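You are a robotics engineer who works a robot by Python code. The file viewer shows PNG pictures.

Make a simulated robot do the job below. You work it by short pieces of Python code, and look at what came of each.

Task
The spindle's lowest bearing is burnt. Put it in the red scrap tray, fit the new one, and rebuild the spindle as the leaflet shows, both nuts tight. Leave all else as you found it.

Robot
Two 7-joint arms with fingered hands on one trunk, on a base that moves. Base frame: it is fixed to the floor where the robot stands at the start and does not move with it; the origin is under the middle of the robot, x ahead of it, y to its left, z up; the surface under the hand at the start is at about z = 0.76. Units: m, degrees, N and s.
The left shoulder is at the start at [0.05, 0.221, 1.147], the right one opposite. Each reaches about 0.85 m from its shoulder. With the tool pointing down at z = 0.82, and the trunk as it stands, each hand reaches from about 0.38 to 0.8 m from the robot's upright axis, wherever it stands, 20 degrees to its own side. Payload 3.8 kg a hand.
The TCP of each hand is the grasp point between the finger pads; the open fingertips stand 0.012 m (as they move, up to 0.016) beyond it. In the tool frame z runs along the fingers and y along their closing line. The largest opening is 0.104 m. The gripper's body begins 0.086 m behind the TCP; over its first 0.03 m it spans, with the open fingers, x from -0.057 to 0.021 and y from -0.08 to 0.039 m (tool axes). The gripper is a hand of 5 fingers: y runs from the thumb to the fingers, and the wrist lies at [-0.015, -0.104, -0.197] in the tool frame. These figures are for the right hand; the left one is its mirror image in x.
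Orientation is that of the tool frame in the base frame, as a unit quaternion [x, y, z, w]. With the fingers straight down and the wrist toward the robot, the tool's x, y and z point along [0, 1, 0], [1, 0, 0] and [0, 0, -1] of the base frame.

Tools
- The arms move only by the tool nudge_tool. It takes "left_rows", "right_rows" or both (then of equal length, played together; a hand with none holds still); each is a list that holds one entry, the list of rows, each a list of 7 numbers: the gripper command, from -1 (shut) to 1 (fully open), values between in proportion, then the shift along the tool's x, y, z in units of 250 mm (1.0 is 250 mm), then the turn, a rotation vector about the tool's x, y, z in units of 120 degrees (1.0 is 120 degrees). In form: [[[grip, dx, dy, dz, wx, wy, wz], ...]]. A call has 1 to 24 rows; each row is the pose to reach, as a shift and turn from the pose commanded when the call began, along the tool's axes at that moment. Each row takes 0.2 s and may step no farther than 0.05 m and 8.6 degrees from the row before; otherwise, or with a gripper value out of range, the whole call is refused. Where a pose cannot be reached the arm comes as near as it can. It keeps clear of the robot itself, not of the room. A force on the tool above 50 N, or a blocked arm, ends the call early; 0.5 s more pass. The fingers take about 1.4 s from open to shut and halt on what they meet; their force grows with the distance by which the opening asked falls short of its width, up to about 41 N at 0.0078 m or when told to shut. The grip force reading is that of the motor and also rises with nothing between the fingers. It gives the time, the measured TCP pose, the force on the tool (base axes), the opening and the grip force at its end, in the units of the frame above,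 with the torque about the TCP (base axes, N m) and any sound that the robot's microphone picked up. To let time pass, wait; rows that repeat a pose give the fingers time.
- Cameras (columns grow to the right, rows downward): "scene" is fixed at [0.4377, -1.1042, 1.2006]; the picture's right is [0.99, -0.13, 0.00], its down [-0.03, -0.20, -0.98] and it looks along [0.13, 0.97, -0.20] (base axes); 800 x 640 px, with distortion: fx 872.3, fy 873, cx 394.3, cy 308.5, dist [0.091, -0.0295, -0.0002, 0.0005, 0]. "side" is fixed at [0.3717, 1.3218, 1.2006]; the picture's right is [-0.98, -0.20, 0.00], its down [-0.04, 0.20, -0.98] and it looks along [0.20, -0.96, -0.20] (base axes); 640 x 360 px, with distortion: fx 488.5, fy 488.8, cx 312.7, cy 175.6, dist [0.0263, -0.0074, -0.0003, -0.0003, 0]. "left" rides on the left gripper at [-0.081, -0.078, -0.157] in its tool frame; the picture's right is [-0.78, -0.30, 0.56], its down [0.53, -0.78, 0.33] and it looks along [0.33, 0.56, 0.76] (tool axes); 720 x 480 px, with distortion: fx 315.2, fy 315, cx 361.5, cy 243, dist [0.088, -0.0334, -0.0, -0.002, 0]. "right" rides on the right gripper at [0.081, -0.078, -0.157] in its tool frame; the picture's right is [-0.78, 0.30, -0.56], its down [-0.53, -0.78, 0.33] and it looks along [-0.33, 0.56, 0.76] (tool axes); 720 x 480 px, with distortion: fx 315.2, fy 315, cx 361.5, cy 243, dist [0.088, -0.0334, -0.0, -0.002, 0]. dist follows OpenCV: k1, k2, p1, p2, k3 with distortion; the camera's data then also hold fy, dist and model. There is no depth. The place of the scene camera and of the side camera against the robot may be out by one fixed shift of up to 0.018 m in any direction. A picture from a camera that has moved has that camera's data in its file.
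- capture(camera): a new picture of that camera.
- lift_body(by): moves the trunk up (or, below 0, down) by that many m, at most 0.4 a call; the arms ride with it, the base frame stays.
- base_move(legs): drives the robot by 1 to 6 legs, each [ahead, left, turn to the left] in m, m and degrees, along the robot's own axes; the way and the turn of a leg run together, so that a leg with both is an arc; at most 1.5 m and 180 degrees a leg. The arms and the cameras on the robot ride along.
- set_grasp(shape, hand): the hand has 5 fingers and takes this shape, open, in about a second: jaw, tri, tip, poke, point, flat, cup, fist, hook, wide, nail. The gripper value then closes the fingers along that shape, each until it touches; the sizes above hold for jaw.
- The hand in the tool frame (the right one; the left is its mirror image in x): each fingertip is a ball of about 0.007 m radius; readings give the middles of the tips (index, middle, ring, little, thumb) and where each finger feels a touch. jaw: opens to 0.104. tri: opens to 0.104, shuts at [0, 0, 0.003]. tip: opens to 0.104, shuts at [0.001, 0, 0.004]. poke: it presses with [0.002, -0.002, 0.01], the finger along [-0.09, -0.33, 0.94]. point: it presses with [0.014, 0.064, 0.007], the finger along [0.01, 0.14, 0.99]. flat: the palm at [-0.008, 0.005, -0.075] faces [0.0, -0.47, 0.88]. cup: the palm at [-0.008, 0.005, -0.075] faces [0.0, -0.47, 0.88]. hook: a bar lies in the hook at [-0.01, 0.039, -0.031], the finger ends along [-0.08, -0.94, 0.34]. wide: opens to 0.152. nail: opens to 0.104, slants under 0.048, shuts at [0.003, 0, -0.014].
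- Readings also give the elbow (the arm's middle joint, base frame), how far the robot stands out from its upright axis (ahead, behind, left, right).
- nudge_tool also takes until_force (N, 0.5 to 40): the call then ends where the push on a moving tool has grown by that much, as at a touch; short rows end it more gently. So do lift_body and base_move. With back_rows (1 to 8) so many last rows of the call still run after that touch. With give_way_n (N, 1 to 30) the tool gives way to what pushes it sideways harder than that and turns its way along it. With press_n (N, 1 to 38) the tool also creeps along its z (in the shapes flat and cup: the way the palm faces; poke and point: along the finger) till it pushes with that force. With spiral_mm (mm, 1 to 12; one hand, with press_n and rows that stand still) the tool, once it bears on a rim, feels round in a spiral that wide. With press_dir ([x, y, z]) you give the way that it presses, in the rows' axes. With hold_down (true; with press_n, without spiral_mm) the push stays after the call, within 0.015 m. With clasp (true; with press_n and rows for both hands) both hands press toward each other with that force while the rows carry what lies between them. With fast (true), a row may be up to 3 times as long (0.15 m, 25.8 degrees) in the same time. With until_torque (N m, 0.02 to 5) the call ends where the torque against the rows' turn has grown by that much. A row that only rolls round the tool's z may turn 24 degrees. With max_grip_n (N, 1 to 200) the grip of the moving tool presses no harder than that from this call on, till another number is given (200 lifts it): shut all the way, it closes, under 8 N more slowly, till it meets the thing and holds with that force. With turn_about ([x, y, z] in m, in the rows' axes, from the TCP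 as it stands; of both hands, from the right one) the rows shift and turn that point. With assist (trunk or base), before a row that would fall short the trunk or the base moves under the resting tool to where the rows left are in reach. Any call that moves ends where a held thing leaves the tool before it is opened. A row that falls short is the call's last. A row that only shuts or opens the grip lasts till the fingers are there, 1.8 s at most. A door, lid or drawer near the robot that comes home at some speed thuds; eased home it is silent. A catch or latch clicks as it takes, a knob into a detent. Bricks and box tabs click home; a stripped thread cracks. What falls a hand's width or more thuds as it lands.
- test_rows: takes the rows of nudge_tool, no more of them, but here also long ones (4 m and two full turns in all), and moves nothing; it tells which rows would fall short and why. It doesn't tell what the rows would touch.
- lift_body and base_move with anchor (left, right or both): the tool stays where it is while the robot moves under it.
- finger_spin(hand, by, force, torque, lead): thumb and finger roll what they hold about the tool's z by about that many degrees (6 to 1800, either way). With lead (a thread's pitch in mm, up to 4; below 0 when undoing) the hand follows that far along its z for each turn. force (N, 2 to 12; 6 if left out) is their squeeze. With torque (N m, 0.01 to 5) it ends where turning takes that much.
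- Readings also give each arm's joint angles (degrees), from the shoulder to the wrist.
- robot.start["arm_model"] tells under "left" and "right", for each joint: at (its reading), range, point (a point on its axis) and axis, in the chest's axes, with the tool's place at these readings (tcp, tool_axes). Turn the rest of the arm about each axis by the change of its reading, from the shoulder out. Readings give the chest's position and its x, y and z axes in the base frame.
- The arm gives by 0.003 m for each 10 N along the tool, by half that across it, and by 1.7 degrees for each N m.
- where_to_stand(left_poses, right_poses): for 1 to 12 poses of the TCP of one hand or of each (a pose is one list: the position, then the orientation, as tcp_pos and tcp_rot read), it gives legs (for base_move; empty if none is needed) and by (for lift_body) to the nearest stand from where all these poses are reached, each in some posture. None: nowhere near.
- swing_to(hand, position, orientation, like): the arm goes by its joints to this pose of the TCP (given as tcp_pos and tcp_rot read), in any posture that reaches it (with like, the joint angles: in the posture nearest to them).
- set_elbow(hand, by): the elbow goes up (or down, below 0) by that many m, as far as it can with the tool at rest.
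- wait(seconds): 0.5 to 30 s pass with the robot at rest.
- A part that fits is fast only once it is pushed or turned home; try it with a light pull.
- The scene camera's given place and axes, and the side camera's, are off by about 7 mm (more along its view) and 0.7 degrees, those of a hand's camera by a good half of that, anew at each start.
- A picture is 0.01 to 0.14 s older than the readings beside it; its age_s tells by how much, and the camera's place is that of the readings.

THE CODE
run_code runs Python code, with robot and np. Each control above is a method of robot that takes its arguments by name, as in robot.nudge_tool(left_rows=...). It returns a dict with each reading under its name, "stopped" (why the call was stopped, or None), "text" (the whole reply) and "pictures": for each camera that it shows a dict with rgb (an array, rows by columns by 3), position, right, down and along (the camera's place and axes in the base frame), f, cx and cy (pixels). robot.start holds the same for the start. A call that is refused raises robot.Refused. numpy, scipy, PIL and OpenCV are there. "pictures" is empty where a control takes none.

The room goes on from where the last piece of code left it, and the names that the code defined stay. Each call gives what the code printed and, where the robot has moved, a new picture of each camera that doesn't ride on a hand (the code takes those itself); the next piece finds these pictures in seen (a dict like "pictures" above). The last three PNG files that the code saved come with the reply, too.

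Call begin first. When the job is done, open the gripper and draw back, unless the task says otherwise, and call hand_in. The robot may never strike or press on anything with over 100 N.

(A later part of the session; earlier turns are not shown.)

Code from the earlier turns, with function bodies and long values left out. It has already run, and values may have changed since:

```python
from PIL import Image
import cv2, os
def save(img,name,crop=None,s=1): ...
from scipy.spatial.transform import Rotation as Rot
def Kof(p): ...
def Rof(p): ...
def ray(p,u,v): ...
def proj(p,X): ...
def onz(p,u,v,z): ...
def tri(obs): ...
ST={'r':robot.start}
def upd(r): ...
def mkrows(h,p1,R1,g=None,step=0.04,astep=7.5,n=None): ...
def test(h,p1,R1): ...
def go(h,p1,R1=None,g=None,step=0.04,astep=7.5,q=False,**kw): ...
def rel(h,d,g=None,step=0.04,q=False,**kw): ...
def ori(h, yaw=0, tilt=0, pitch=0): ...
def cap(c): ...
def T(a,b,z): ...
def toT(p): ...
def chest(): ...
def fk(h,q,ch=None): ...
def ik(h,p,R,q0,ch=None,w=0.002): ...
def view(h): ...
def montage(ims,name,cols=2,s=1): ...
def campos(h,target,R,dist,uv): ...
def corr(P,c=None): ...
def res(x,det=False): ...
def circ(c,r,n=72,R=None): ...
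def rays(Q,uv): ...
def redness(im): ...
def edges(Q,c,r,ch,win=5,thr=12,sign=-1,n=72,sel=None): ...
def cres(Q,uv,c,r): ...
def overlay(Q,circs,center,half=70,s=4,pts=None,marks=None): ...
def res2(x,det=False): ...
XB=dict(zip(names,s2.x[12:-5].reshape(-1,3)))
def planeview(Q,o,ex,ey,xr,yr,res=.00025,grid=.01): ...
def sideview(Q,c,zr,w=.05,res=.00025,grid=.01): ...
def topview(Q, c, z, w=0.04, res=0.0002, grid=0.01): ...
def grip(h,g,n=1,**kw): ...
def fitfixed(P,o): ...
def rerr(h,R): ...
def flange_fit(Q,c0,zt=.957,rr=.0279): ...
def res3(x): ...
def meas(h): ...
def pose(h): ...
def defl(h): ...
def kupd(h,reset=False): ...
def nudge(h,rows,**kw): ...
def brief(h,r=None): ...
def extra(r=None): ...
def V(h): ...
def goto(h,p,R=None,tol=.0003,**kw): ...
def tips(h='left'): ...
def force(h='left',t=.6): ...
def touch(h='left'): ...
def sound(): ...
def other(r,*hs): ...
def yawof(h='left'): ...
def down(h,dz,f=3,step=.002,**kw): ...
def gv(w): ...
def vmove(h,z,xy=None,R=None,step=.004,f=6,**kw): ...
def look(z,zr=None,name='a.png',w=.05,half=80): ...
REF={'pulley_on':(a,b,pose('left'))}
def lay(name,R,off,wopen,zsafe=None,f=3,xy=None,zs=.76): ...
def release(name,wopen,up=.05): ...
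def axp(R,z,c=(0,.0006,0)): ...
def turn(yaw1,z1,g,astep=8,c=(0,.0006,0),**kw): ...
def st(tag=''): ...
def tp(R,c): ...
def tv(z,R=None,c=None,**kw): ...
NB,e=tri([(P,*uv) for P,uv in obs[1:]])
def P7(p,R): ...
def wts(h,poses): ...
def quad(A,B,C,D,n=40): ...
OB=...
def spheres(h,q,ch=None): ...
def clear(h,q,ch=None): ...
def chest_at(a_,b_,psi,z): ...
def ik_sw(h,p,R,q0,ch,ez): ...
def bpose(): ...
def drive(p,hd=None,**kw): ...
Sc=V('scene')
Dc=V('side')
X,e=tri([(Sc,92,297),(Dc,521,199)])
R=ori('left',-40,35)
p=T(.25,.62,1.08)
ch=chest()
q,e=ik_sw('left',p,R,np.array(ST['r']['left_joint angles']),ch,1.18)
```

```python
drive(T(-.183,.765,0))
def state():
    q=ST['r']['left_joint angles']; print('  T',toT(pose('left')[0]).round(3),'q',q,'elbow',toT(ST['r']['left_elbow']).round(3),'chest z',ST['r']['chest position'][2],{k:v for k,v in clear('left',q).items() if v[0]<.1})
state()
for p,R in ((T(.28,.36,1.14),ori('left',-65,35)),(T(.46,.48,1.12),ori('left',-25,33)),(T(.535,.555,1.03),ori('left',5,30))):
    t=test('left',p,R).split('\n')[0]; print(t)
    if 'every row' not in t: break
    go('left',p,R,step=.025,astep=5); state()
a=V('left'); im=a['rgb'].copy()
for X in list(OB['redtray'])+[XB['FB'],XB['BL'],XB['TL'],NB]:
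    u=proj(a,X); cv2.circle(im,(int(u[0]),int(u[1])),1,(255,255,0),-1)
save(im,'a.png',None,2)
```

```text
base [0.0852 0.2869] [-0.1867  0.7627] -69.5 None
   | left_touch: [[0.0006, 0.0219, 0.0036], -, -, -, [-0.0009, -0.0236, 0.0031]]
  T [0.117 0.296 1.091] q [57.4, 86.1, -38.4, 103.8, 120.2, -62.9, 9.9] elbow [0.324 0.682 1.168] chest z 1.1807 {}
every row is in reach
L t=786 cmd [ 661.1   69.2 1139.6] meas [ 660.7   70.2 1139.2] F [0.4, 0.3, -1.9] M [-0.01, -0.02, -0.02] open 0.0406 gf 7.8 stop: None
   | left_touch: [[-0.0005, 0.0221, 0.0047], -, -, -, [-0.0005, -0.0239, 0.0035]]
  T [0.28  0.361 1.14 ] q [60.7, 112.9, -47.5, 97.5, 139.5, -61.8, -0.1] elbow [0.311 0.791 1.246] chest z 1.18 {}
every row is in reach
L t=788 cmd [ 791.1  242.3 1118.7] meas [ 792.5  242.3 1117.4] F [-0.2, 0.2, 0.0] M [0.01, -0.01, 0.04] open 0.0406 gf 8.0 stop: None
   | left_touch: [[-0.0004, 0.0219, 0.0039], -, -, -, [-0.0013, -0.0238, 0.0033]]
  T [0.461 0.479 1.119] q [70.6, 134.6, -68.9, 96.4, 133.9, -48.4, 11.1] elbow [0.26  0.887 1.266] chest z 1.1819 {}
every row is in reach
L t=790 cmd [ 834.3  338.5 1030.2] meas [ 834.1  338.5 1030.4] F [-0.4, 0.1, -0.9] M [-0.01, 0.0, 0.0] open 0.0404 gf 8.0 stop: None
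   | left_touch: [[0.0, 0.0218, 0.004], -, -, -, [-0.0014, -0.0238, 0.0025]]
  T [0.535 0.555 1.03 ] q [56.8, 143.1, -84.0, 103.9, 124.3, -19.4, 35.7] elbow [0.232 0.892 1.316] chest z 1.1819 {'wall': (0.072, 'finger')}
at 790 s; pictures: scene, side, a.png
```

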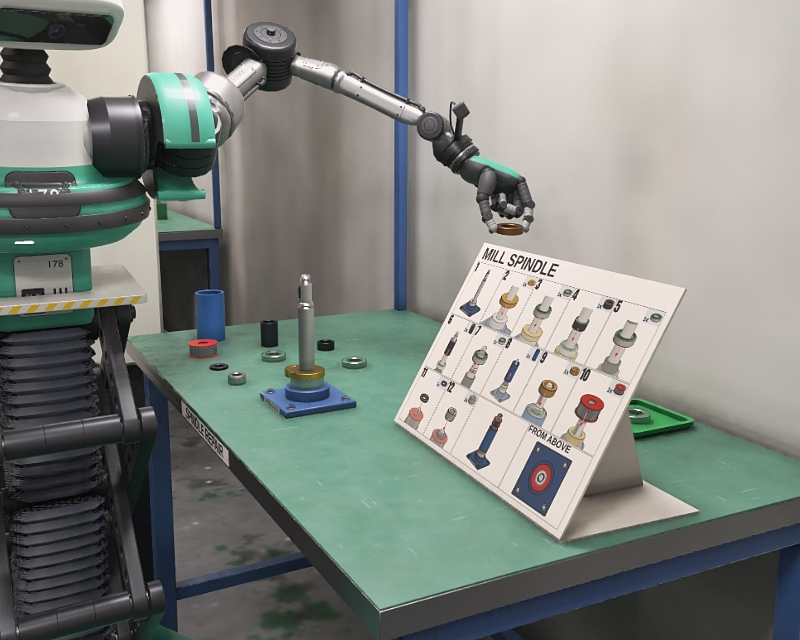

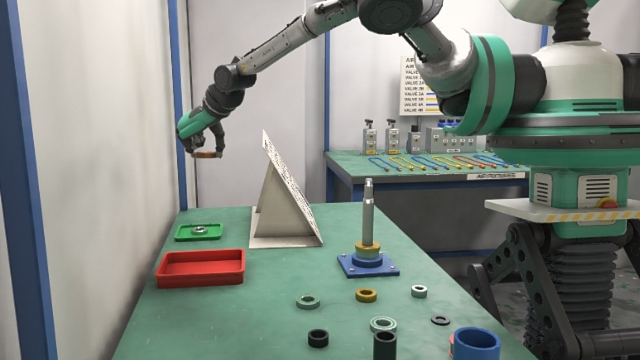

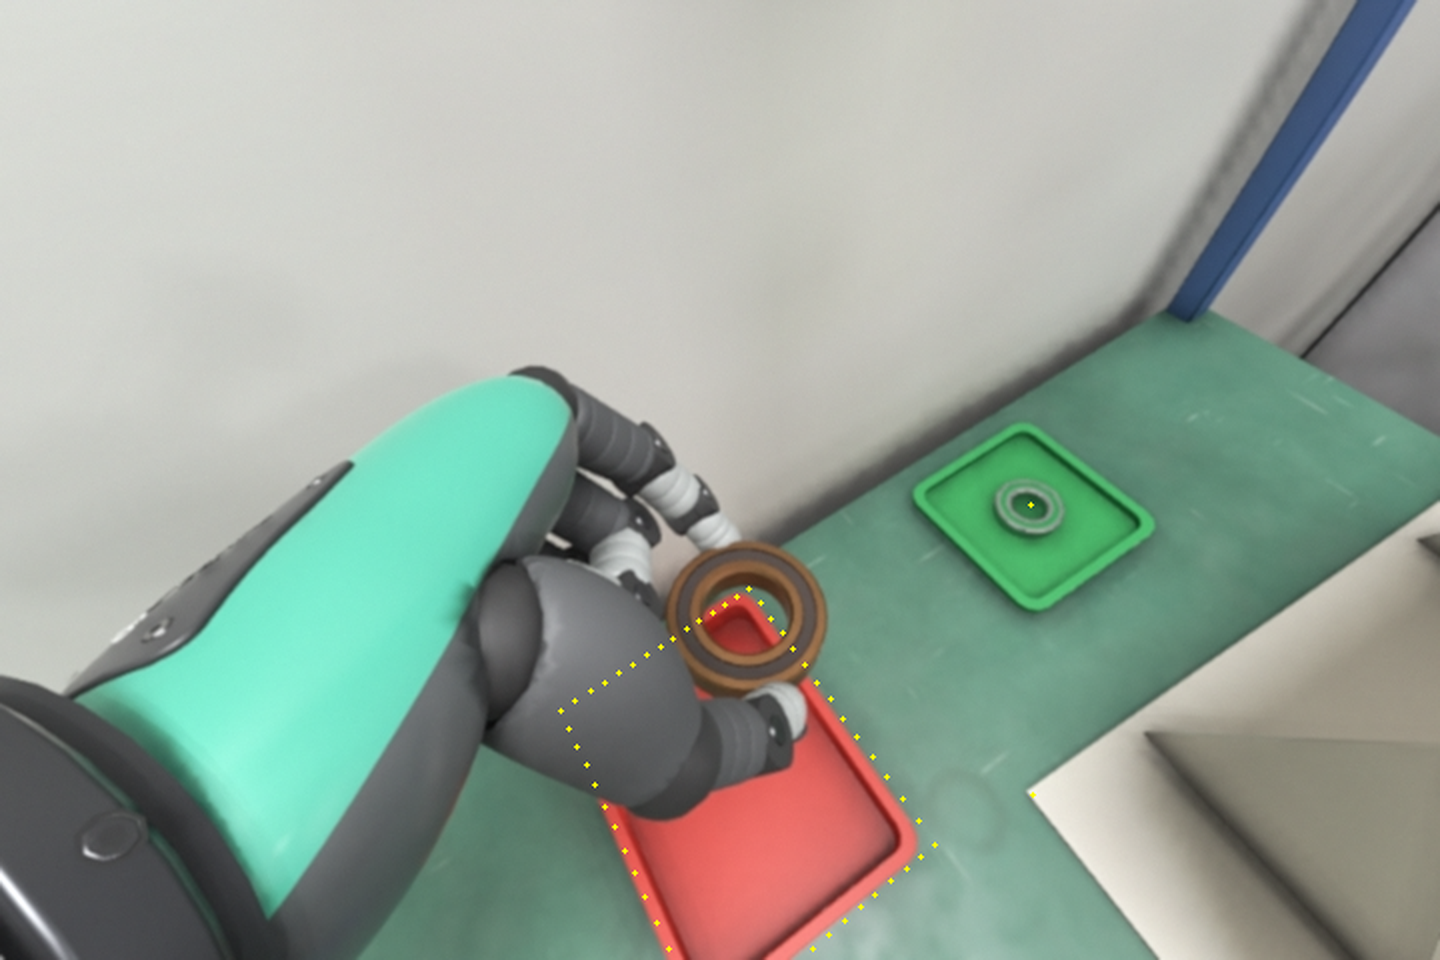

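```python
NV1=a
R=ori('left',12,24); p=T(.54,.557,.90)
for z in (.90,.815):
    p[2]=z; t=test('left',p,R).split('\n')[0]; print(t); assert 'every row' in t
    go('left',p,R,step=.02,astep=4); state()
vmove('left',.79,step=.003,f=3)
if not ST['r']['stopped']: down('left',.024,2.5,step=.001)
state()
a=V('left'); montage([a['rgb'],np.array(Image.fromarray(V('side')['rgb']).crop((120,170,300,300)).resize((720,520),Image.LANCZOS))],'a.png',2)
```

```text
every row is in reach
L t=792 cmd [838.5 342.1 900.1] meas [838.7 342.2 900.4] F [0.0, 0.6, -1.8] M [0.02, 0.0, 0.01] open 0.0407 gf 7.7 stop: None
   | left_touch: [[0.0016, 0.0223, 0.0037], -, -, -, [0.0008, -0.0238, 0.0035]]
  T [0.54  0.557 0.9  ] q [17.2, 130.0, -83.1, 103.5, 132.7, 11.9, 48.7] elbow [0.278 0.755 1.34 ] chest z 1.1818 {'wall': (0.068, 'finger')}
every row is in reach
L t=794 cmd [838.1 342.7 814.9] meas [837.2 344.1 814.8] F [-0.5, -0.2, -1.0] M [0.01, 0.01, 0.01] open 0.0407 gf 7.7 stop: None
   | left_touch: [[0.0009, 0.0223, 0.0043], -, -, -, [-0.0005, -0.0232, 0.002]]
  T [0.54  0.558 0.815] q [9.5, 116.7, -81.7, 96.5, 138.2, 20.3, 44.3] elbow [0.309 0.728 1.283] chest z 1.1818 {'wall': (0.068, 'finger'), 'redtray': (0.034, 'finger')}
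L t=796 cmd [838.2 342.3 790. ] meas [838.5 341.  790. ] F [-1.1, 0.6, -1.2] M [-0.01, 0.0, -0.03] open 0.0406 gf 7.8 stop: None
   | left_touch: [[-0.0002, 0.0214, 0.0043], -, -, -, [-0.0015, -0.0231, 0.0029]]
L t=800 cmd [837.2 343.  777.6] meas [837.2 343.  777.6] F [0.3, 0.7, 0.3] M [-0.02, 0.02, 0.02] open 0.0408 gf 8.2 stop: stopped in row 17 (left hand): the force on the tool changed by as much as was asked; the commanded pose now lies on the row's line, as far along as the tool got
   | left_touch: [[0.0001, 0.0211, 0.0046], -, -, -, [0.0015, -0.0238, 0.0037]] | stopped in row 17 (left hand): the force on the tool changed by as much as was asked; the commanded pose now lies on the row's line, as far along as the tool got
  T [0.539 0.558 0.778] q [7.3, 109.9, -80.3, 91.9, 140.2, 22.4, 41.9] elbow [0.32  0.725 1.251] chest z 1.1817 {'wall': (0.07, 'finger'), 'redtray': (0.019, 'hand')}
at 800 s; pictures: scene, side, a.png
```

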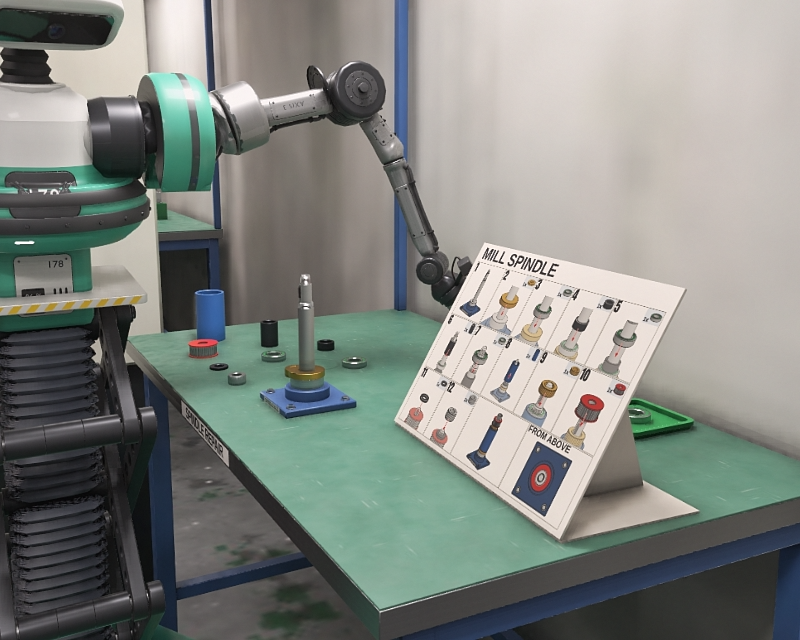

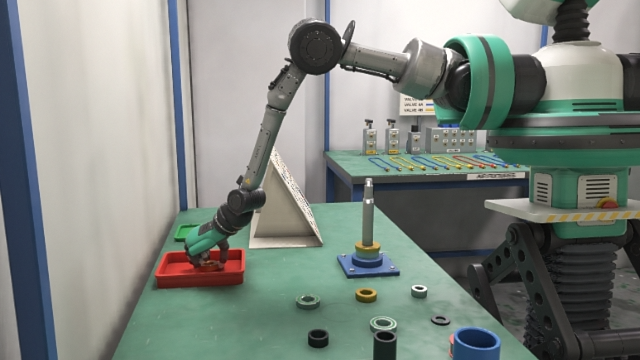

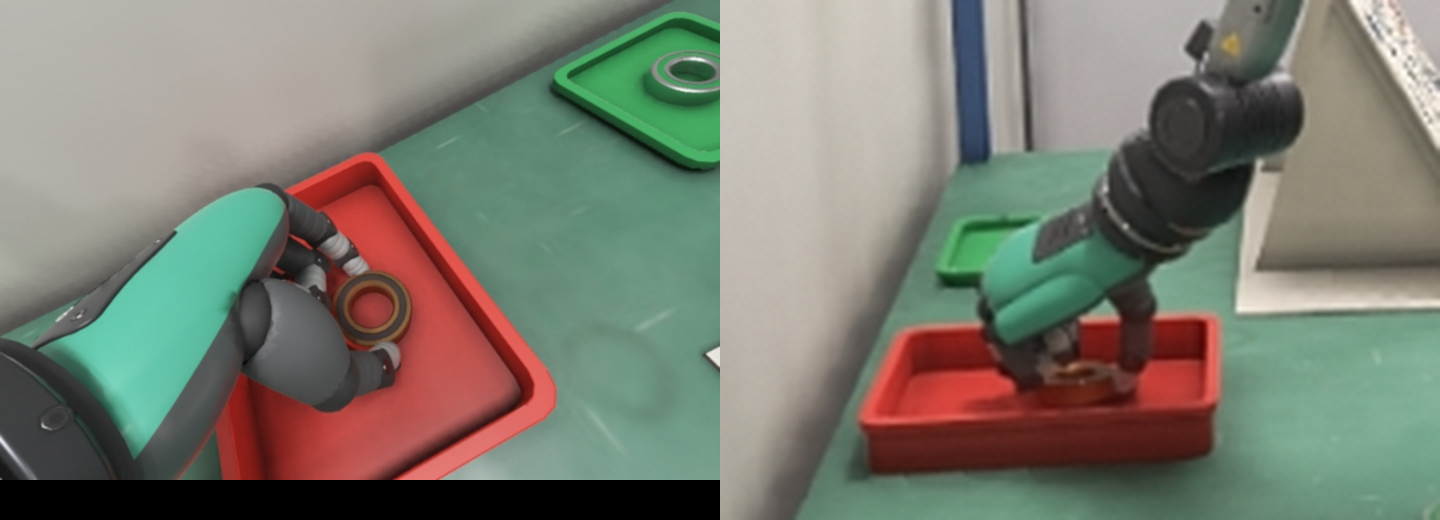

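```python
NV2=a
grip('left',gv(.066),2); rel('left',[0,0,.06],step=.015); NV3=V('left')
R=ori('left',5,33)
for b_ in (.48,.42):
    p=T(.565,b_,.85); t=test('left',p,R).split('\n')[0]; print(t); assert 'every row' in t
    go('left',p,R,step=.015,astep=4,until_force=8); state()
NV4=V('left')
montage([NV3['rgb'],NV4['rgb']],'a.png',2)
montage([topview(x,NB,.775,.08,.0003) for x in (NV1,NV4)],'b.png',2)
```

```text
L t=803 cmd [836.2 343.6 838.4] meas [835.3 344.1 839.1] F [-0.2, 0.0, 0.1] M [-0.02, 0.02, 0.0] open 0.0682 gf 0.2 stop: None
every row is in reach
L t=806 cmd [888.7 277.7 849.1] meas [889.6 276.7 847.4] F [-0.1, 0.6, -0.6] M [0.02, 0.0, 0.02] open 0.0682 gf 0.1 stop: None
  T [0.565 0.479 0.849] q [36.6, 110.9, -88.9, 83.9, 97.6, 8.6, 72.5] elbow [0.32  0.766 1.24 ] chest z 1.1817 {'leaflet': (0.099, 'cam'), 'wall': (0.042, 'finger'), 'redtray': (0.043, 'finger')}
every row is in reach
L t=809 cmd [908.8 221.4 849.9] meas [909.  220.  849.7] F [-0.3, -0.6, 0.0] M [-0.01, -0.02, 0.01] open 0.0682 gf 0.2 stop: None
  T [0.565 0.419 0.85 ] q [19.2, 106.4, -69.0, 79.3, 119.9, 5.0, 54.2] elbow [0.326 0.726 1.237] chest z 1.1817 {'leaflet': (0.068, 'cam'), 'wall': (0.042, 'finger'), 'redtray': (0.072, 'hand')}
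at 809 s; pictures: scene, side, a.png, b.png
```

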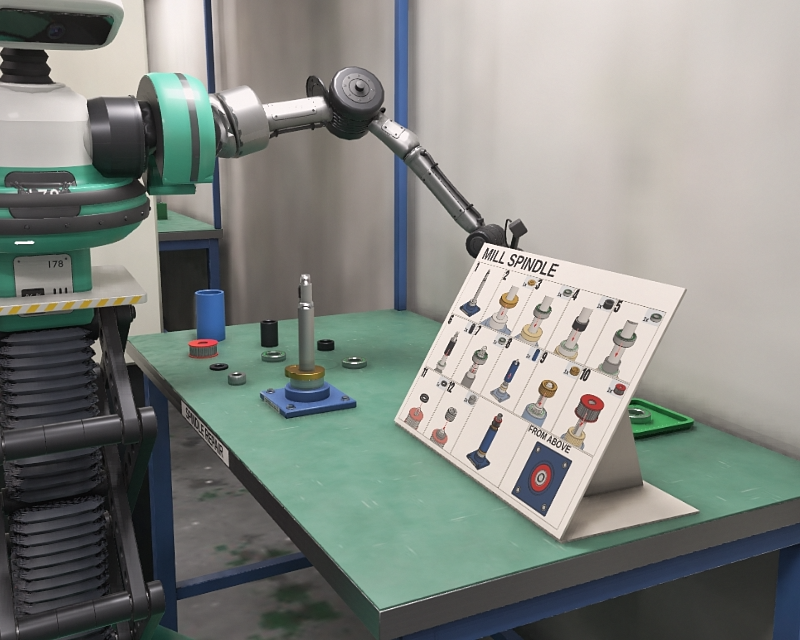

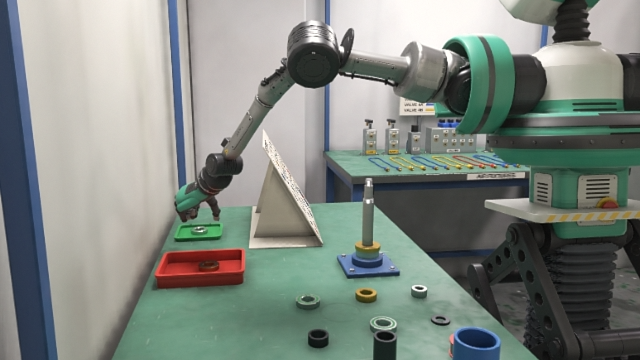

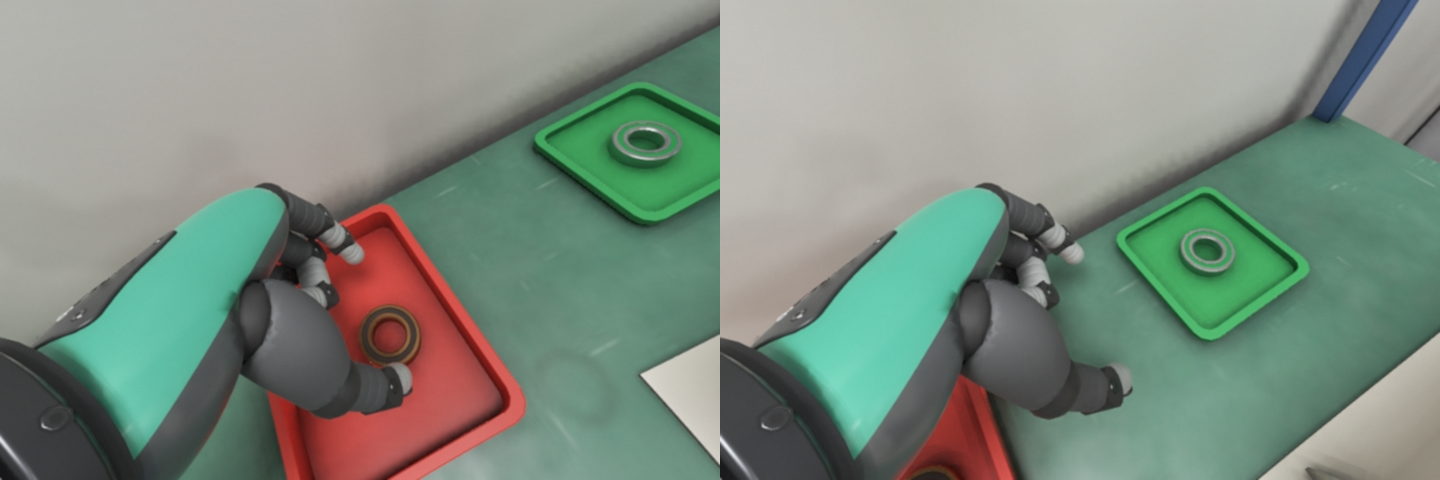

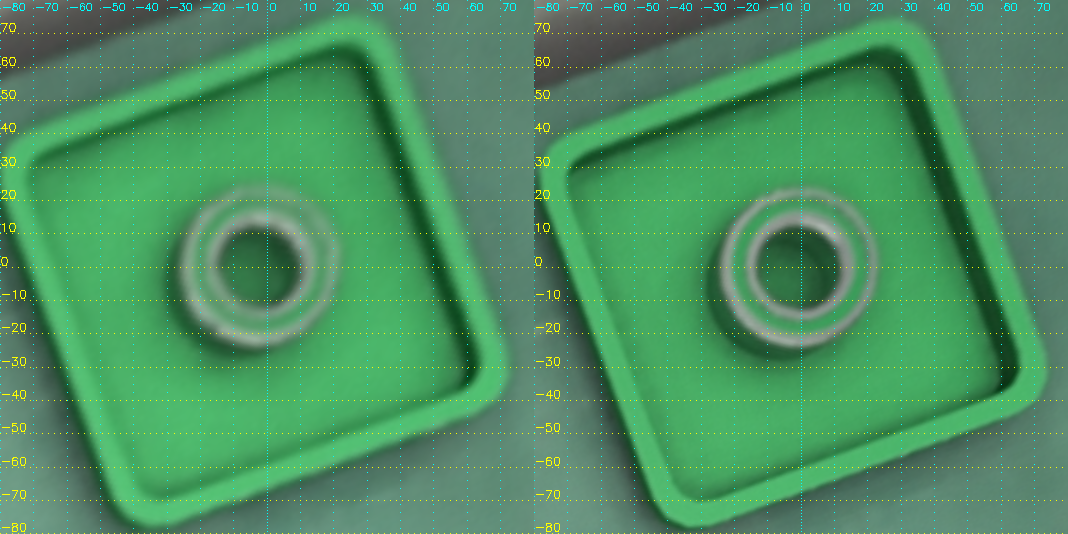

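```python
NBc=np.array([NB[0],NB[1]+.0007])
RG=ori('left',4,32)
for b_,z in ((.36,.835),(.32,.82),(None,.812)):
    p=T(.575,b_,z) if b_ else tp(RG,[*NBc,z])
    t=test('left',p,RG).split('\n')[0]; print(t)
    if 'every row' not in t: break
    q,e=ik_sw('left',p,RG,np.array(ST['r']['left_joint angles']),chest(),ST['r']['left_elbow'][2]-.03); c=clear('left',q); print('   predicted',e,c)
    if min(v[0] for v in c.values())<.012: break
    go('left',p,RG,g=gv(.064),step=.012,astep=4,until_force=6); state()
    if ST['r']['stopped']: break
a=V('left')
montage([a['rgb'],topview(a,NBc,.775,.04,.000166)],'a.png',2)
save(V('side')['rgb'],'b.png',(130,60,380,300),4)
```

```text
every row is in reach
   predicted 0.00012218813176466669 {'leaflet': (0.071, 'wrist'), 'shaft': (0.184, 'upper'), 'wall': (0.032, 'finger'), 'housing': (0.423, 'upper'), 'redtray': (0.085, 'hand')}
L t=812 cmd [939.2 169.  835.1] meas [940.6 169.  835.4] F [-0.4, 0.5, -1.1] M [0.03, -0.02, -0.05] open 0.0659 gf 0.0 stop: None
  T [0.575 0.36  0.835] q [-17.2, 98.0, -26.5, 65.2, 119.4, -3.1, 51.6] elbow [0.324 0.692 1.191] chest z 1.1818 {'leaflet': (0.072, 'wrist'), 'wall': (0.03, 'finger'), 'redtray': (0.087, 'hand')}
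every row is in reach
   predicted 0.0004879276797190349 {'leaflet': (0.059, 'wrist'), 'shaft': (0.141, 'elbow'), 'wall': (0.032, 'finger'), 'housing': (0.398, 'elbow'), 'redtray': (0.103, 'hand')}
L t=815 cmd [952.4 131.  820.1] meas [952.6 129.9 820.5] F [-0.2, -0.4, -0.3] M [-0.02, -0.01, 0.01] open 0.0659 gf 0.1 stop: None
  T [0.575 0.32  0.82 ] q [-65.1, 101.7, 18.9, 56.3, 136.5, -4.0, 38.8] elbow [0.321 0.653 1.168] chest z 1.1795 {'leaflet': (0.056, 'fore'), 'wall': (0.033, 'finger')}
left hand would fall short: row 1 (row 1: joint 1 at its end (1 is at the shoulder); short by 0.035 m and 0.0 degrees; another posture of the arm reaches the last pose; with assist the robot looks for a place from which the rows are in reach)
at 815 s; pictures: scene, side, a.png, b.png
```

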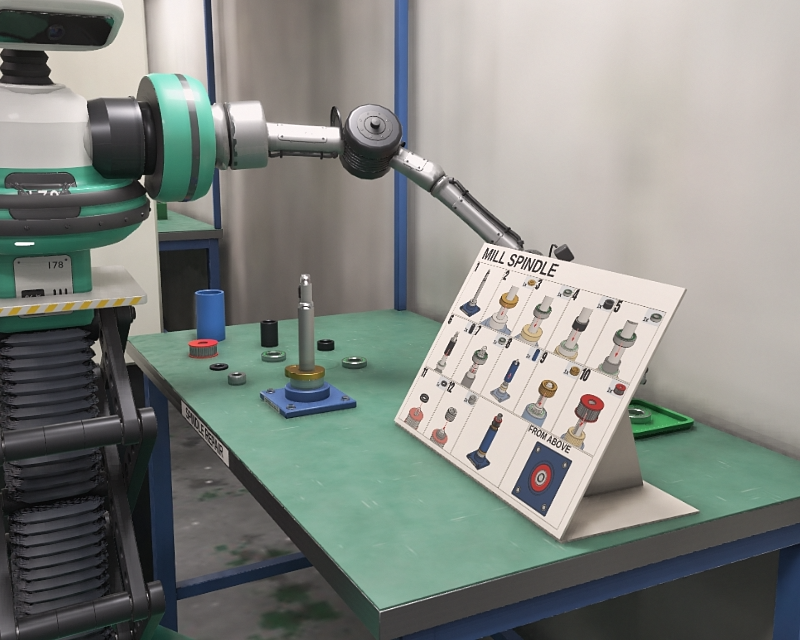

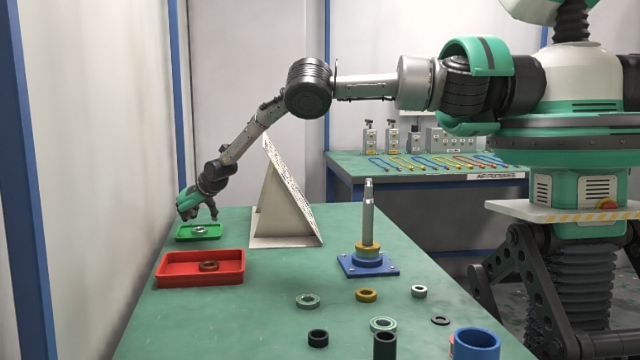

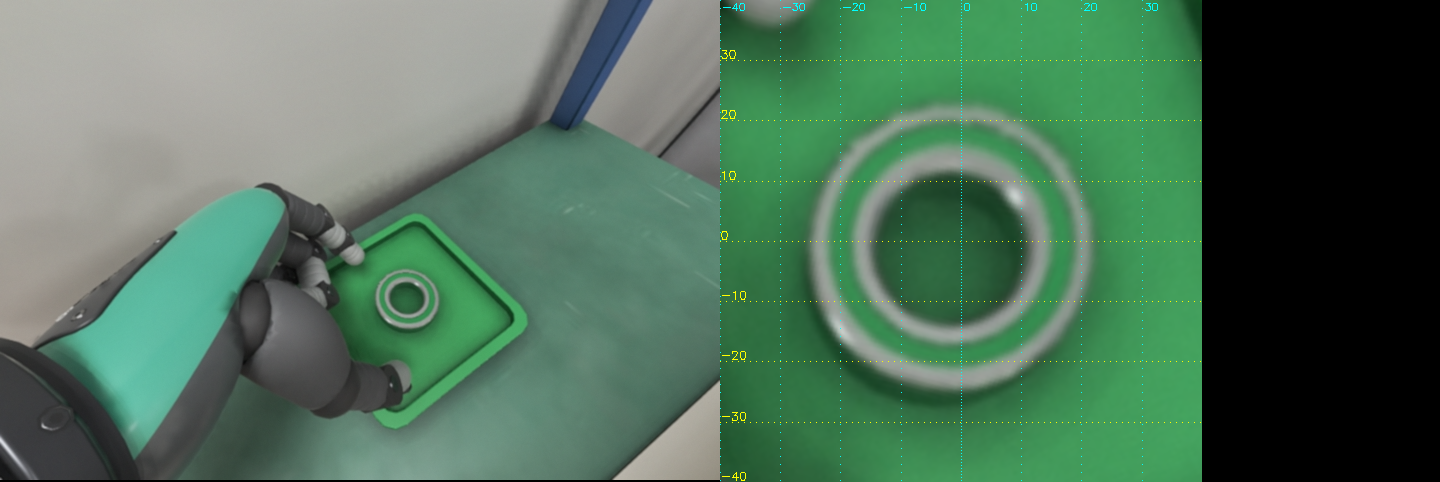

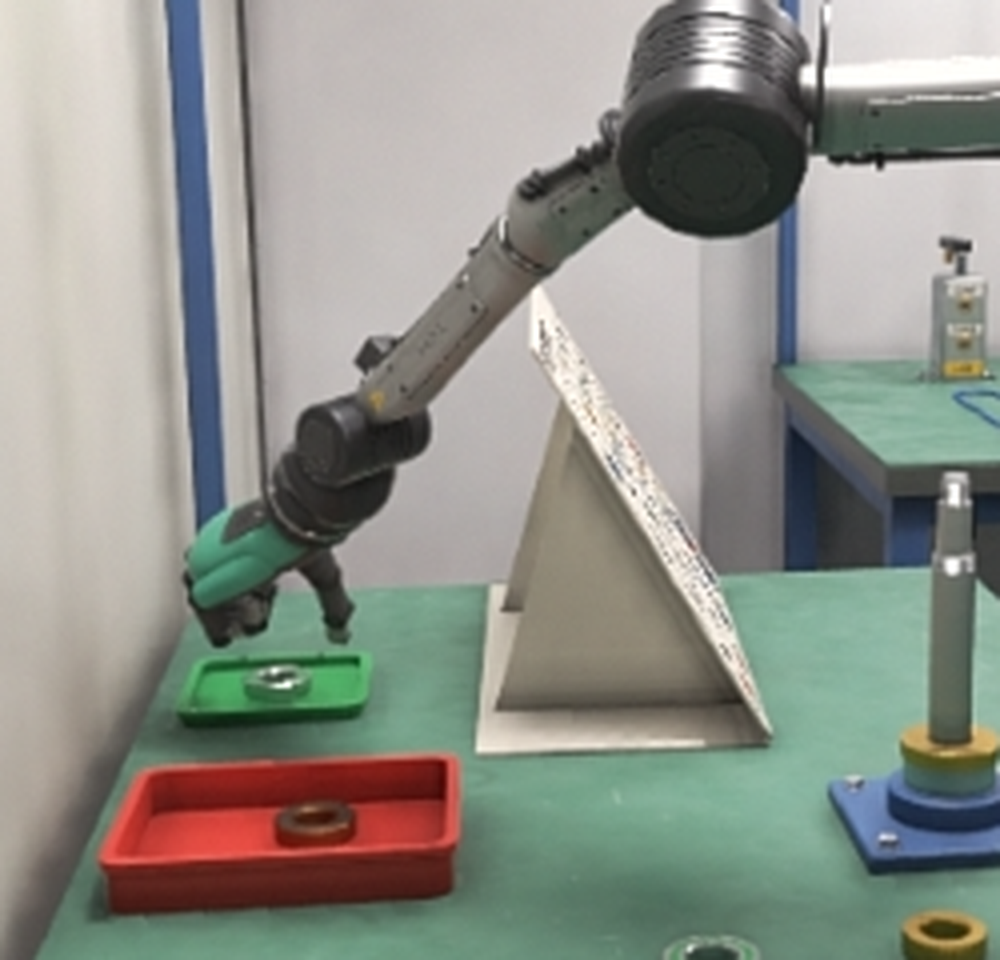

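```python
NBc=NBc+np.array([-.001,.0018])
c,h=bpose(); tb=toT(c)
qn=np.array(ST['r']['left_joint angles'])
for z in (1.14,1.11,1.08):
    ch=chest_at(tb[0],tb[1],20-h,z)
    for ez in (1.10,1.14,1.18):
        q,e=ik_sw('left',tp(RG,[*NBc,.771]),RG,np.array([-40,104,0,50,130,-4,40.]),ch,ez)
        print(z,ez,np.round(q),round(e,3),toT(fk('left',q,ch)[2][3]).round(3),{k:v for k,v in clear('left',q,ch).items() if v[0]<.1})
```

```text
1.14 1.1 [-61. 107.  11.  55. 159.  -2.  24.] 0.145 [0.313 0.617 1.138] {'leaflet': (0.035, 'fore'), 'wall': (0.034, 'finger')}
1.14 1.14 [-61. 107.  11.  55. 159.  -2.  24.] 0.145 [0.313 0.617 1.138] {'leaflet': (0.035, 'fore'), 'wall': (0.034, 'finger')}
1.14 1.18 [-61. 107.  11.  55. 159.  -2.  24.] 0.145 [0.313 0.617 1.138] {'leaflet': (0.035, 'fore'), 'wall': (0.034, 'finger')}
1.11 1.1 [-56. 100.  20.  55. 122.  -9.  50.] 0.0 [0.321 0.633 1.102] {'leaflet': (0.048, 'fore'), 'shaft': (0.089, 'upper'), 'wall': (0.024, 'finger'), 'redtray': (0.097, 'wrist')}
1.11 1.14 [-50. 105.   6.  55. 159.  -6.  21.] 0.0 [0.316 0.617 1.115] {'leaflet': (0.041, 'fore'), 'shaft': (0.091, 'upper'), 'wall': (0.024, 'finger'), 'redtray': (0.097, 'wrist')}
1.11 1.18 [-50. 105.   6.  55. 159.  -6.  21.] 0.001 [0.316 0.617 1.115] {'leaflet': (0.041, 'fore'), 'shaft': (0.091, 'upper'), 'wall': (0.024, 'finger'), 'redtray': (0.097, 'wrist')}
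1.08 1.1 [-22. 102. -11.  61. 122.  -9.  51.] 0.0 [0.322 0.636 1.1  ] {'leaflet': (0.049, 'fore'), 'shaft': (0.075, 'upper'), 'wall': (0.024, 'finger'), 'redtray': (0.097, 'wrist')}
1.08 1.14 [-27. 107. -15.  61. 159.  -6.  23.] 0.0 [0.316 0.619 1.114] {'leaflet': (0.042, 'fore'), 'shaft': (0.076, 'upper'), 'wall': (0.024, 'finger'), 'redtray': (0.097, 'wrist')}
1.08 1.18 [-27. 107. -15.  61. 159.  -6.  23.] 0.001 [0.316 0.619 1.114] {'leaflet': (0.042, 'fore'), 'shaft': (0.076, 'upper'), 'wall': (0.024, 'finger'), 'redtray': (0.097, 'wrist')}
at 815 s; pictures: none, as the robot has not moved
```

```python
p=T(.555,.40,.87); print(test('left',p,RG).split('\n')[0])
go('left',p,RG,step=.012,until_force=6); state()
other(robot.lift_body(by=-0.10,anchor='left'),'left','right'); brief('left'); extra(); state(); print(ST['r']['chest position'],ST['r']['chest axes'],ST['r']['right_tcp_pos'])
print(test('left',tp(RG,[*NBc,.81]),RG).split('\n')[0])
```

```text
every row is in reach
L t=819 cmd [906.6 199.6 869.6] meas [908.  199.1 868.5] F [-0.2, 0.2, -0.4] M [0.0, -0.02, -0.03] open 0.0659 gf 0.1 stop: None
  T [0.555 0.4   0.87 ] q [9.6, 109.5, -59.0, 80.8, 130.0, 2.9, 46.6] elbow [0.32  0.717 1.249] chest z 1.1795 {'leaflet': (0.059, 'cam'), 'wall': (0.05, 'finger'), 'redtray': (0.096, 'hand')}
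L t=821 cmd [909.1 198.3 870. ] meas [909.1 198.3 870. ] F [0.3, -0.2, -0.5] M [0.03, 0.05, 0.01] open 0.0659 gf 0.1 stop: None
  T [0.557 0.398 0.87 ] q [39.1, 124.4, -70.1, 90.7, 131.4, -8.5, 41.8] elbow [0.291 0.745 1.201] chest z 1.076 {'leaflet': (0.061, 'cam'), 'wall': (0.049, 'finger'), 'redtray': (0.097, 'hand')}
[0.0993, 0.253, 1.076] [[0.3408, -0.9097, -0.2371], [0.9364, 0.3509, -0.0001], [0.0833, -0.222, 0.9715]] [-0.0055, -0.1305, 0.8371]
every row is in reach
at 821 s; pictures: scene, side
```

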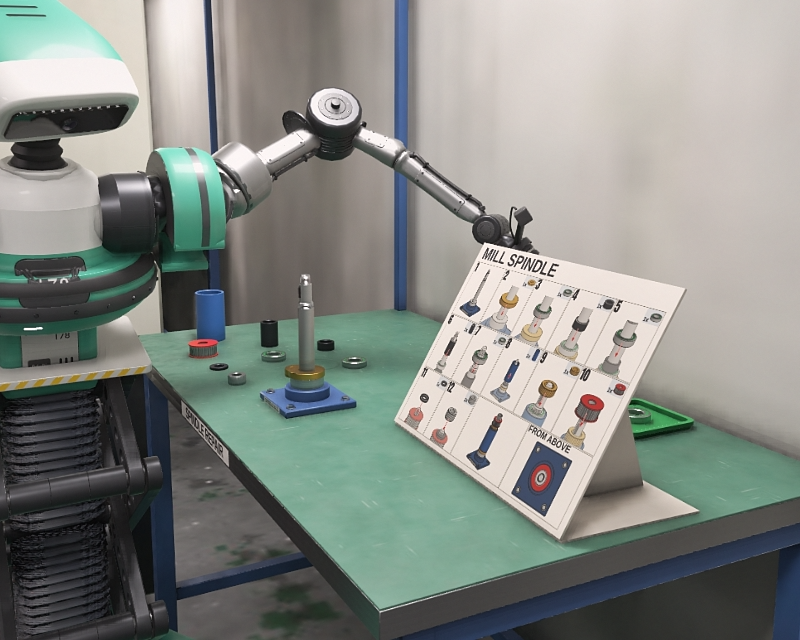

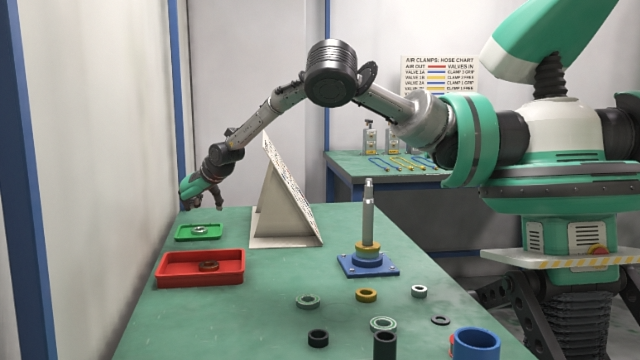

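```python
for b_,z in ((.34,.835),(.305,.815),(None,.80)):
    p=T(.575,b_,z) if b_ else tp(RG,[*NBc,z])
    t=test('left',p,RG).split('\n')[0]; print(t)
    if 'every row' not in t: break
    go('left',p,RG,step=.012,astep=4,until_force=5); state()
    if ST['r']['stopped'] or clear('left',ST['r']['left_joint angles'])['leaflet'][0]<.02: break
a=V('left'); NV5=a
montage([a['rgb'],topview(a,NBc,.775,.04,.000166)],'a.png',2)
save(V('side')['rgb'],'b.png',(130,60,380,300),4)
```

```text
every row is in reach
L t=824 cmd [945.5 150.7 833.8] meas [945.4 151.2 832.7] F [0.2, -0.2, 0.7] M [0.03, 0.01, 0.01] open 0.0659 gf 0.0 stop: None
  T [0.575 0.341 0.834] q [23.5, 113.2, -55.6, 77.8, 127.5, -9.1, 47.3] elbow [0.312 0.689 1.161] chest z 1.076 {'leaflet': (0.064, 'wrist'), 'wall': (0.031, 'finger'), 'redtray': (0.096, 'hand')}
every row is in reach
L t=826 cmd [957.3 118.  815. ] meas [957.  119.3 815.1] F [0.5, -0.8, 0.2] M [-0.05, -0.01, 0.01] open 0.0659 gf 0.0 stop: None
  T [0.575 0.306 0.815] q [6.5, 109.7, -40.4, 72.2, 122.8, -8.1, 54.2] elbow [0.32  0.655 1.146] chest z 1.0759 {'leaflet': (0.051, 'fore'), 'shaft': (0.094, 'upper'), 'wall': (0.032, 'finger')}
every row is in reach
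L t=828 cmd [971.1 101.8 803.1] meas [971.6 102.2 803.4] F [0.1, -0.3, -1.1] M [0.02, 0.02, -0.04] open 0.0659 gf 0.0 stop: None
  T [0.582 0.286 0.803] q [-4.5, 105.1, -26.2, 65.6, 118.4, -11.1, 55.4] elbow [0.321 0.645 1.119] chest z 1.076 {'leaflet': (0.046, 'fore'), 'shaft': (0.082, 'upper'), 'wall': (0.025, 'finger')}
at 828 s; pictures: scene, side, a.png, b.png
```

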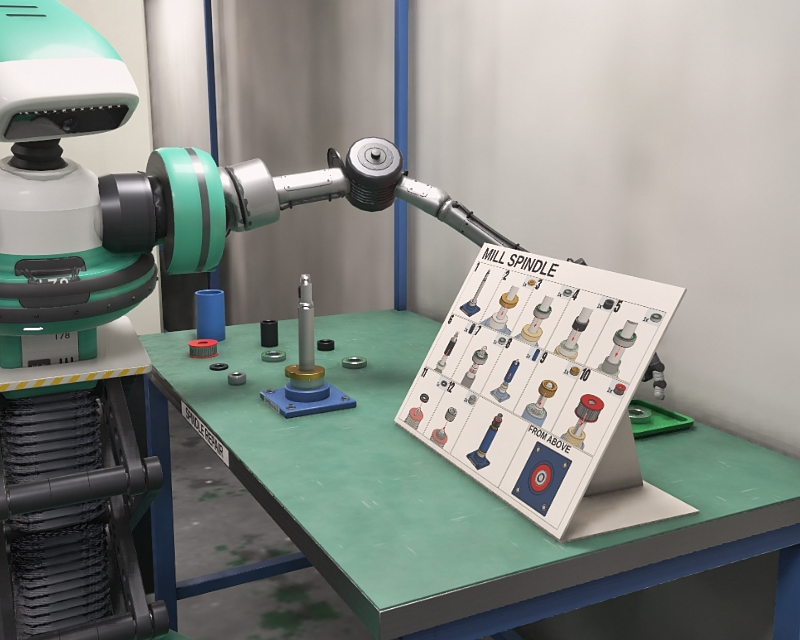

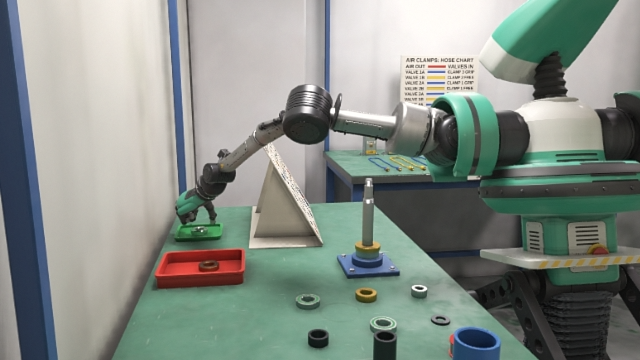

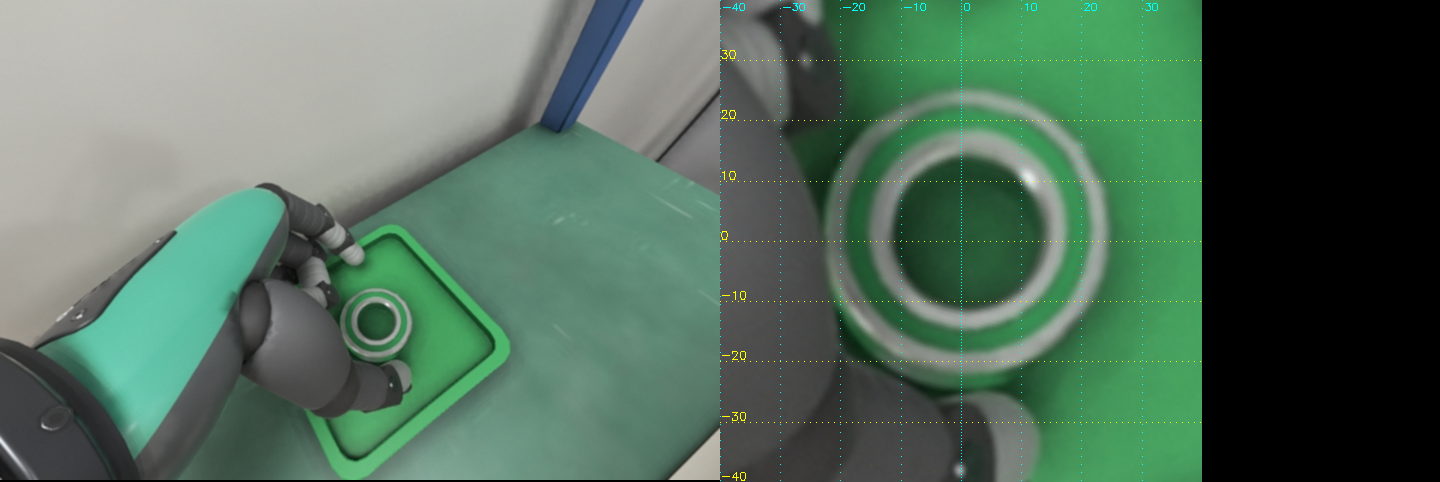

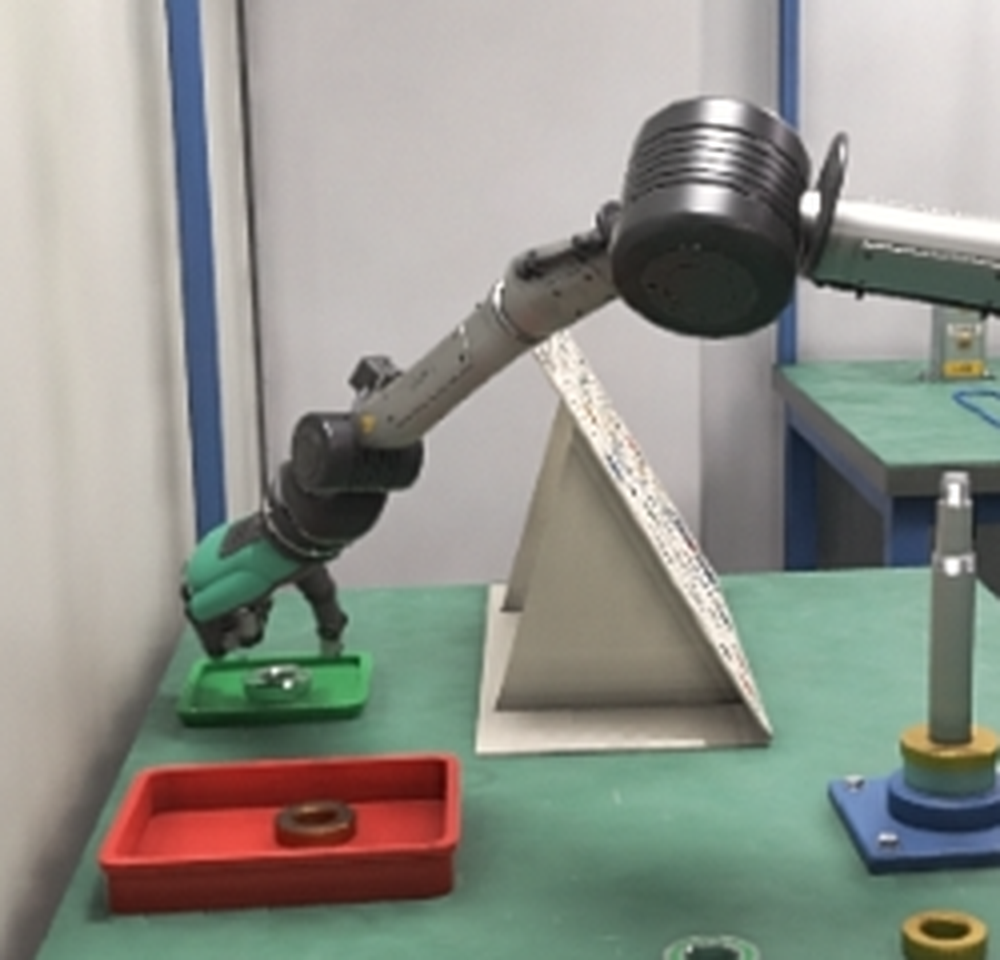

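```python
NBc=NBc+np.array([.0016,-.0011])
goto('left',tp(RG,[*NBc,.785]),RG,step=.005,until_force=3)
tv(.772,RG,NBc,step=.001,f=2); state(); print(force())
a=V('left')
montage([overlay(a,[([*NBc,.775],.0235)],[*NBc,.775],80,4,marks=tips()[[0,4]]),topview(a,NBc,.775,.04,.000125)],'a.png',2)
```

```text
L t=829 cmd [972.6 100.5 787.9] meas [972.8 100.3 787.6] F [0.0, -0.8, 0.1] M [0.05, 0.0, 0.07] open 0.0659 gf 0.1 stop: None
L t=833 cmd [972.4 101.5 775.1] meas [972.4 101.5 775.1] F [-0.6, 0.0, 1.0] M [0.02, 0.06, -0.02] open 0.0498 gf 7.9 stop: stopped in row 13 (left hand): the force on the tool changed by as much as was asked; the commanded pose now lies on the row's line, as far along as the tool got
   | left_touch: [-, -, -, -, [0.0044, -0.0333, 0.0106]] | stopped in row 13 (left hand): the force on the tool changed by as much as was asked; the commanded pose now lies on the row's line, as far along as the tool got
  T [0.584 0.285 0.775] q [-15.3, 101.3, -14.9, 62.5, 114.3, -10.4, 56.9] elbow [0.323 0.64  1.095] chest z 1.076 {'leaflet': (0.051, 'fore'), 'shaft': (0.073, 'upper'), 'wall': (0.024, 'finger'), 'redtray': (0.099, 'wrist')}
(array([-0.6,  0.1,  0.8]), array([0.01, 0.02, 0.  ]))
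at 833 s; pictures: scene, side, a.png
```

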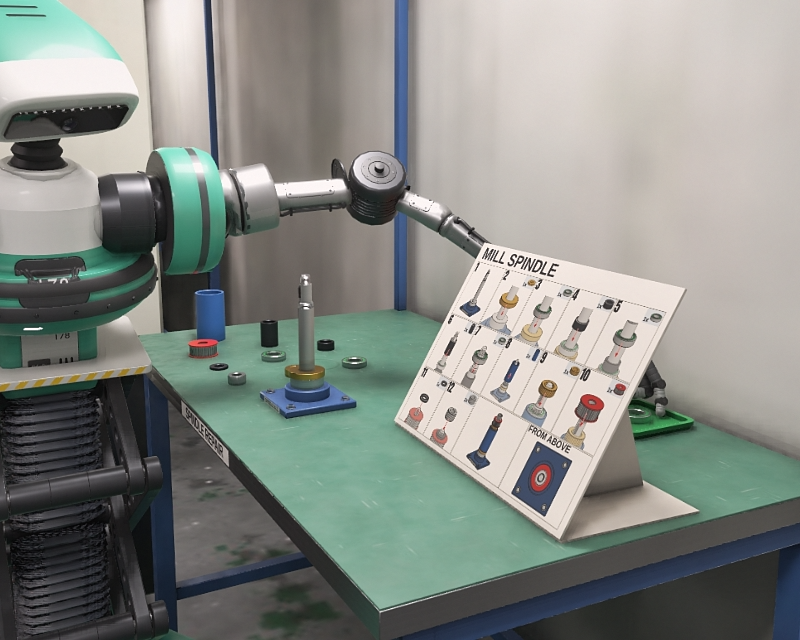

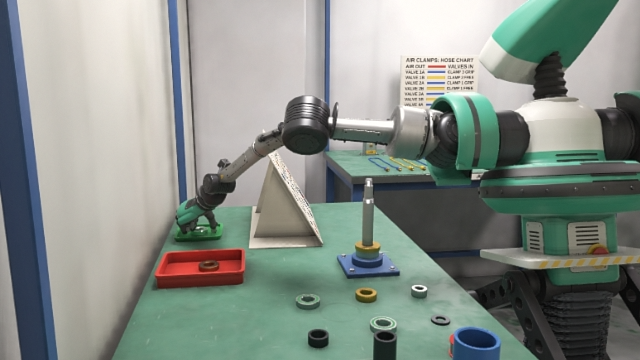

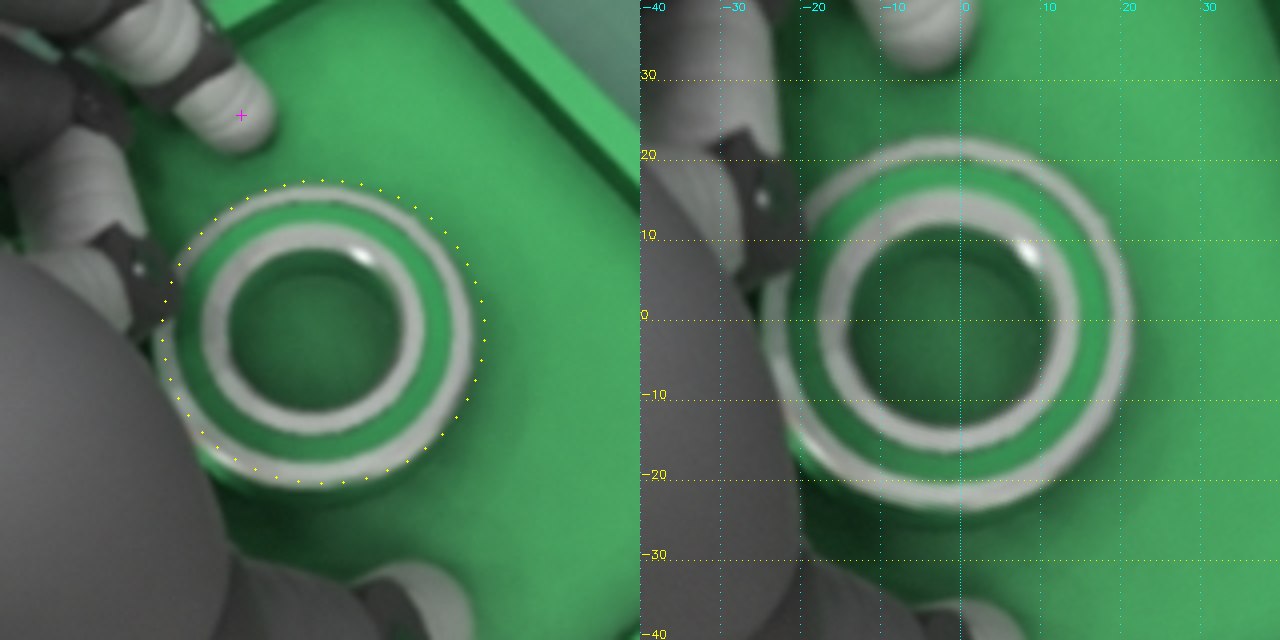

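```python
rel('left',[0,.0005,.0006],q=True)
grip('left',-1,2,max_grip_n=8); brief('left'); extra()
rel('left',[0,0,.015],step=.003)
a0=V('left')
rel('left',[-.002,.012,.02],step=.005); print(force(t=1)); extra(); state()
a=V('left'); ref=REF['b2_up'][0]
def crop(P,s=4): return np.array(Image.fromarray(P['rgb']).crop((295,225,455,385)).resize((160*s,160*s),Image.BICUBIC))
montage([crop(a),crop(ref)],'a.png',2)
```

```text
L t=836 cmd [971.7 101.8 776.5] meas [971.3 101.4 777.2] F [-0.1, 0.3, 0.5] M [0.02, -0.01, -0.01] open 0.0415 gf 8.5 stop: None
   | left_mean force: [-0.03, -0.26, 0.12] | left_touch: [[-0.0005, 0.0216, 0.0036], -, -, -, [0.0007, -0.0238, 0.0029]] | right_mean force: [0.24, -0.01, -0.06]
L t=838 cmd [972.  101.5 791.9] meas [972.9 100.8 792. ] F [0.9, -0.2, -2.4] M [0.0, 0.01, -0.03] open 0.0415 gf 8.1 stop: None
   | left_touch: [[-0.0004, 0.0222, 0.0035], -, -, -, [0.0005, -0.024, 0.0035]]
L t=839 cmd [969.9 113.5 811.9] meas [969.5 113.6 811.8] F [0.1, -0.1, -0.9] M [-0.01, 0.0, -0.01] open 0.0415 gf 7.6 stop: None
   | left_touch: [[-0.0004, 0.0218, 0.0045], -, -, -, [-0.0007, -0.0239, 0.0032]]
(array([ 0.2, -0.1, -1.3]), array([-0.01, -0.01, -0.01]))
   | left_mean force: [-0.26, 0.07, -1.15] | left_touch: [[0.0004, 0.022, 0.0037], -, -, -, [0.0005, -0.0245, 0.0034]] | right_mean force: [0.04, -0.17, 0.01]
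  T [0.585 0.297 0.812] q [3.5, 105.5, -33.3, 66.9, 119.9, -11.6, 53.0] elbow [0.322 0.655 1.124] chest z 1.076 {'leaflet': (0.053, 'fore'), 'shaft': (0.086, 'upper'), 'wall': (0.021, 'finger')}
at 840 s; pictures: scene, side, a.png
```

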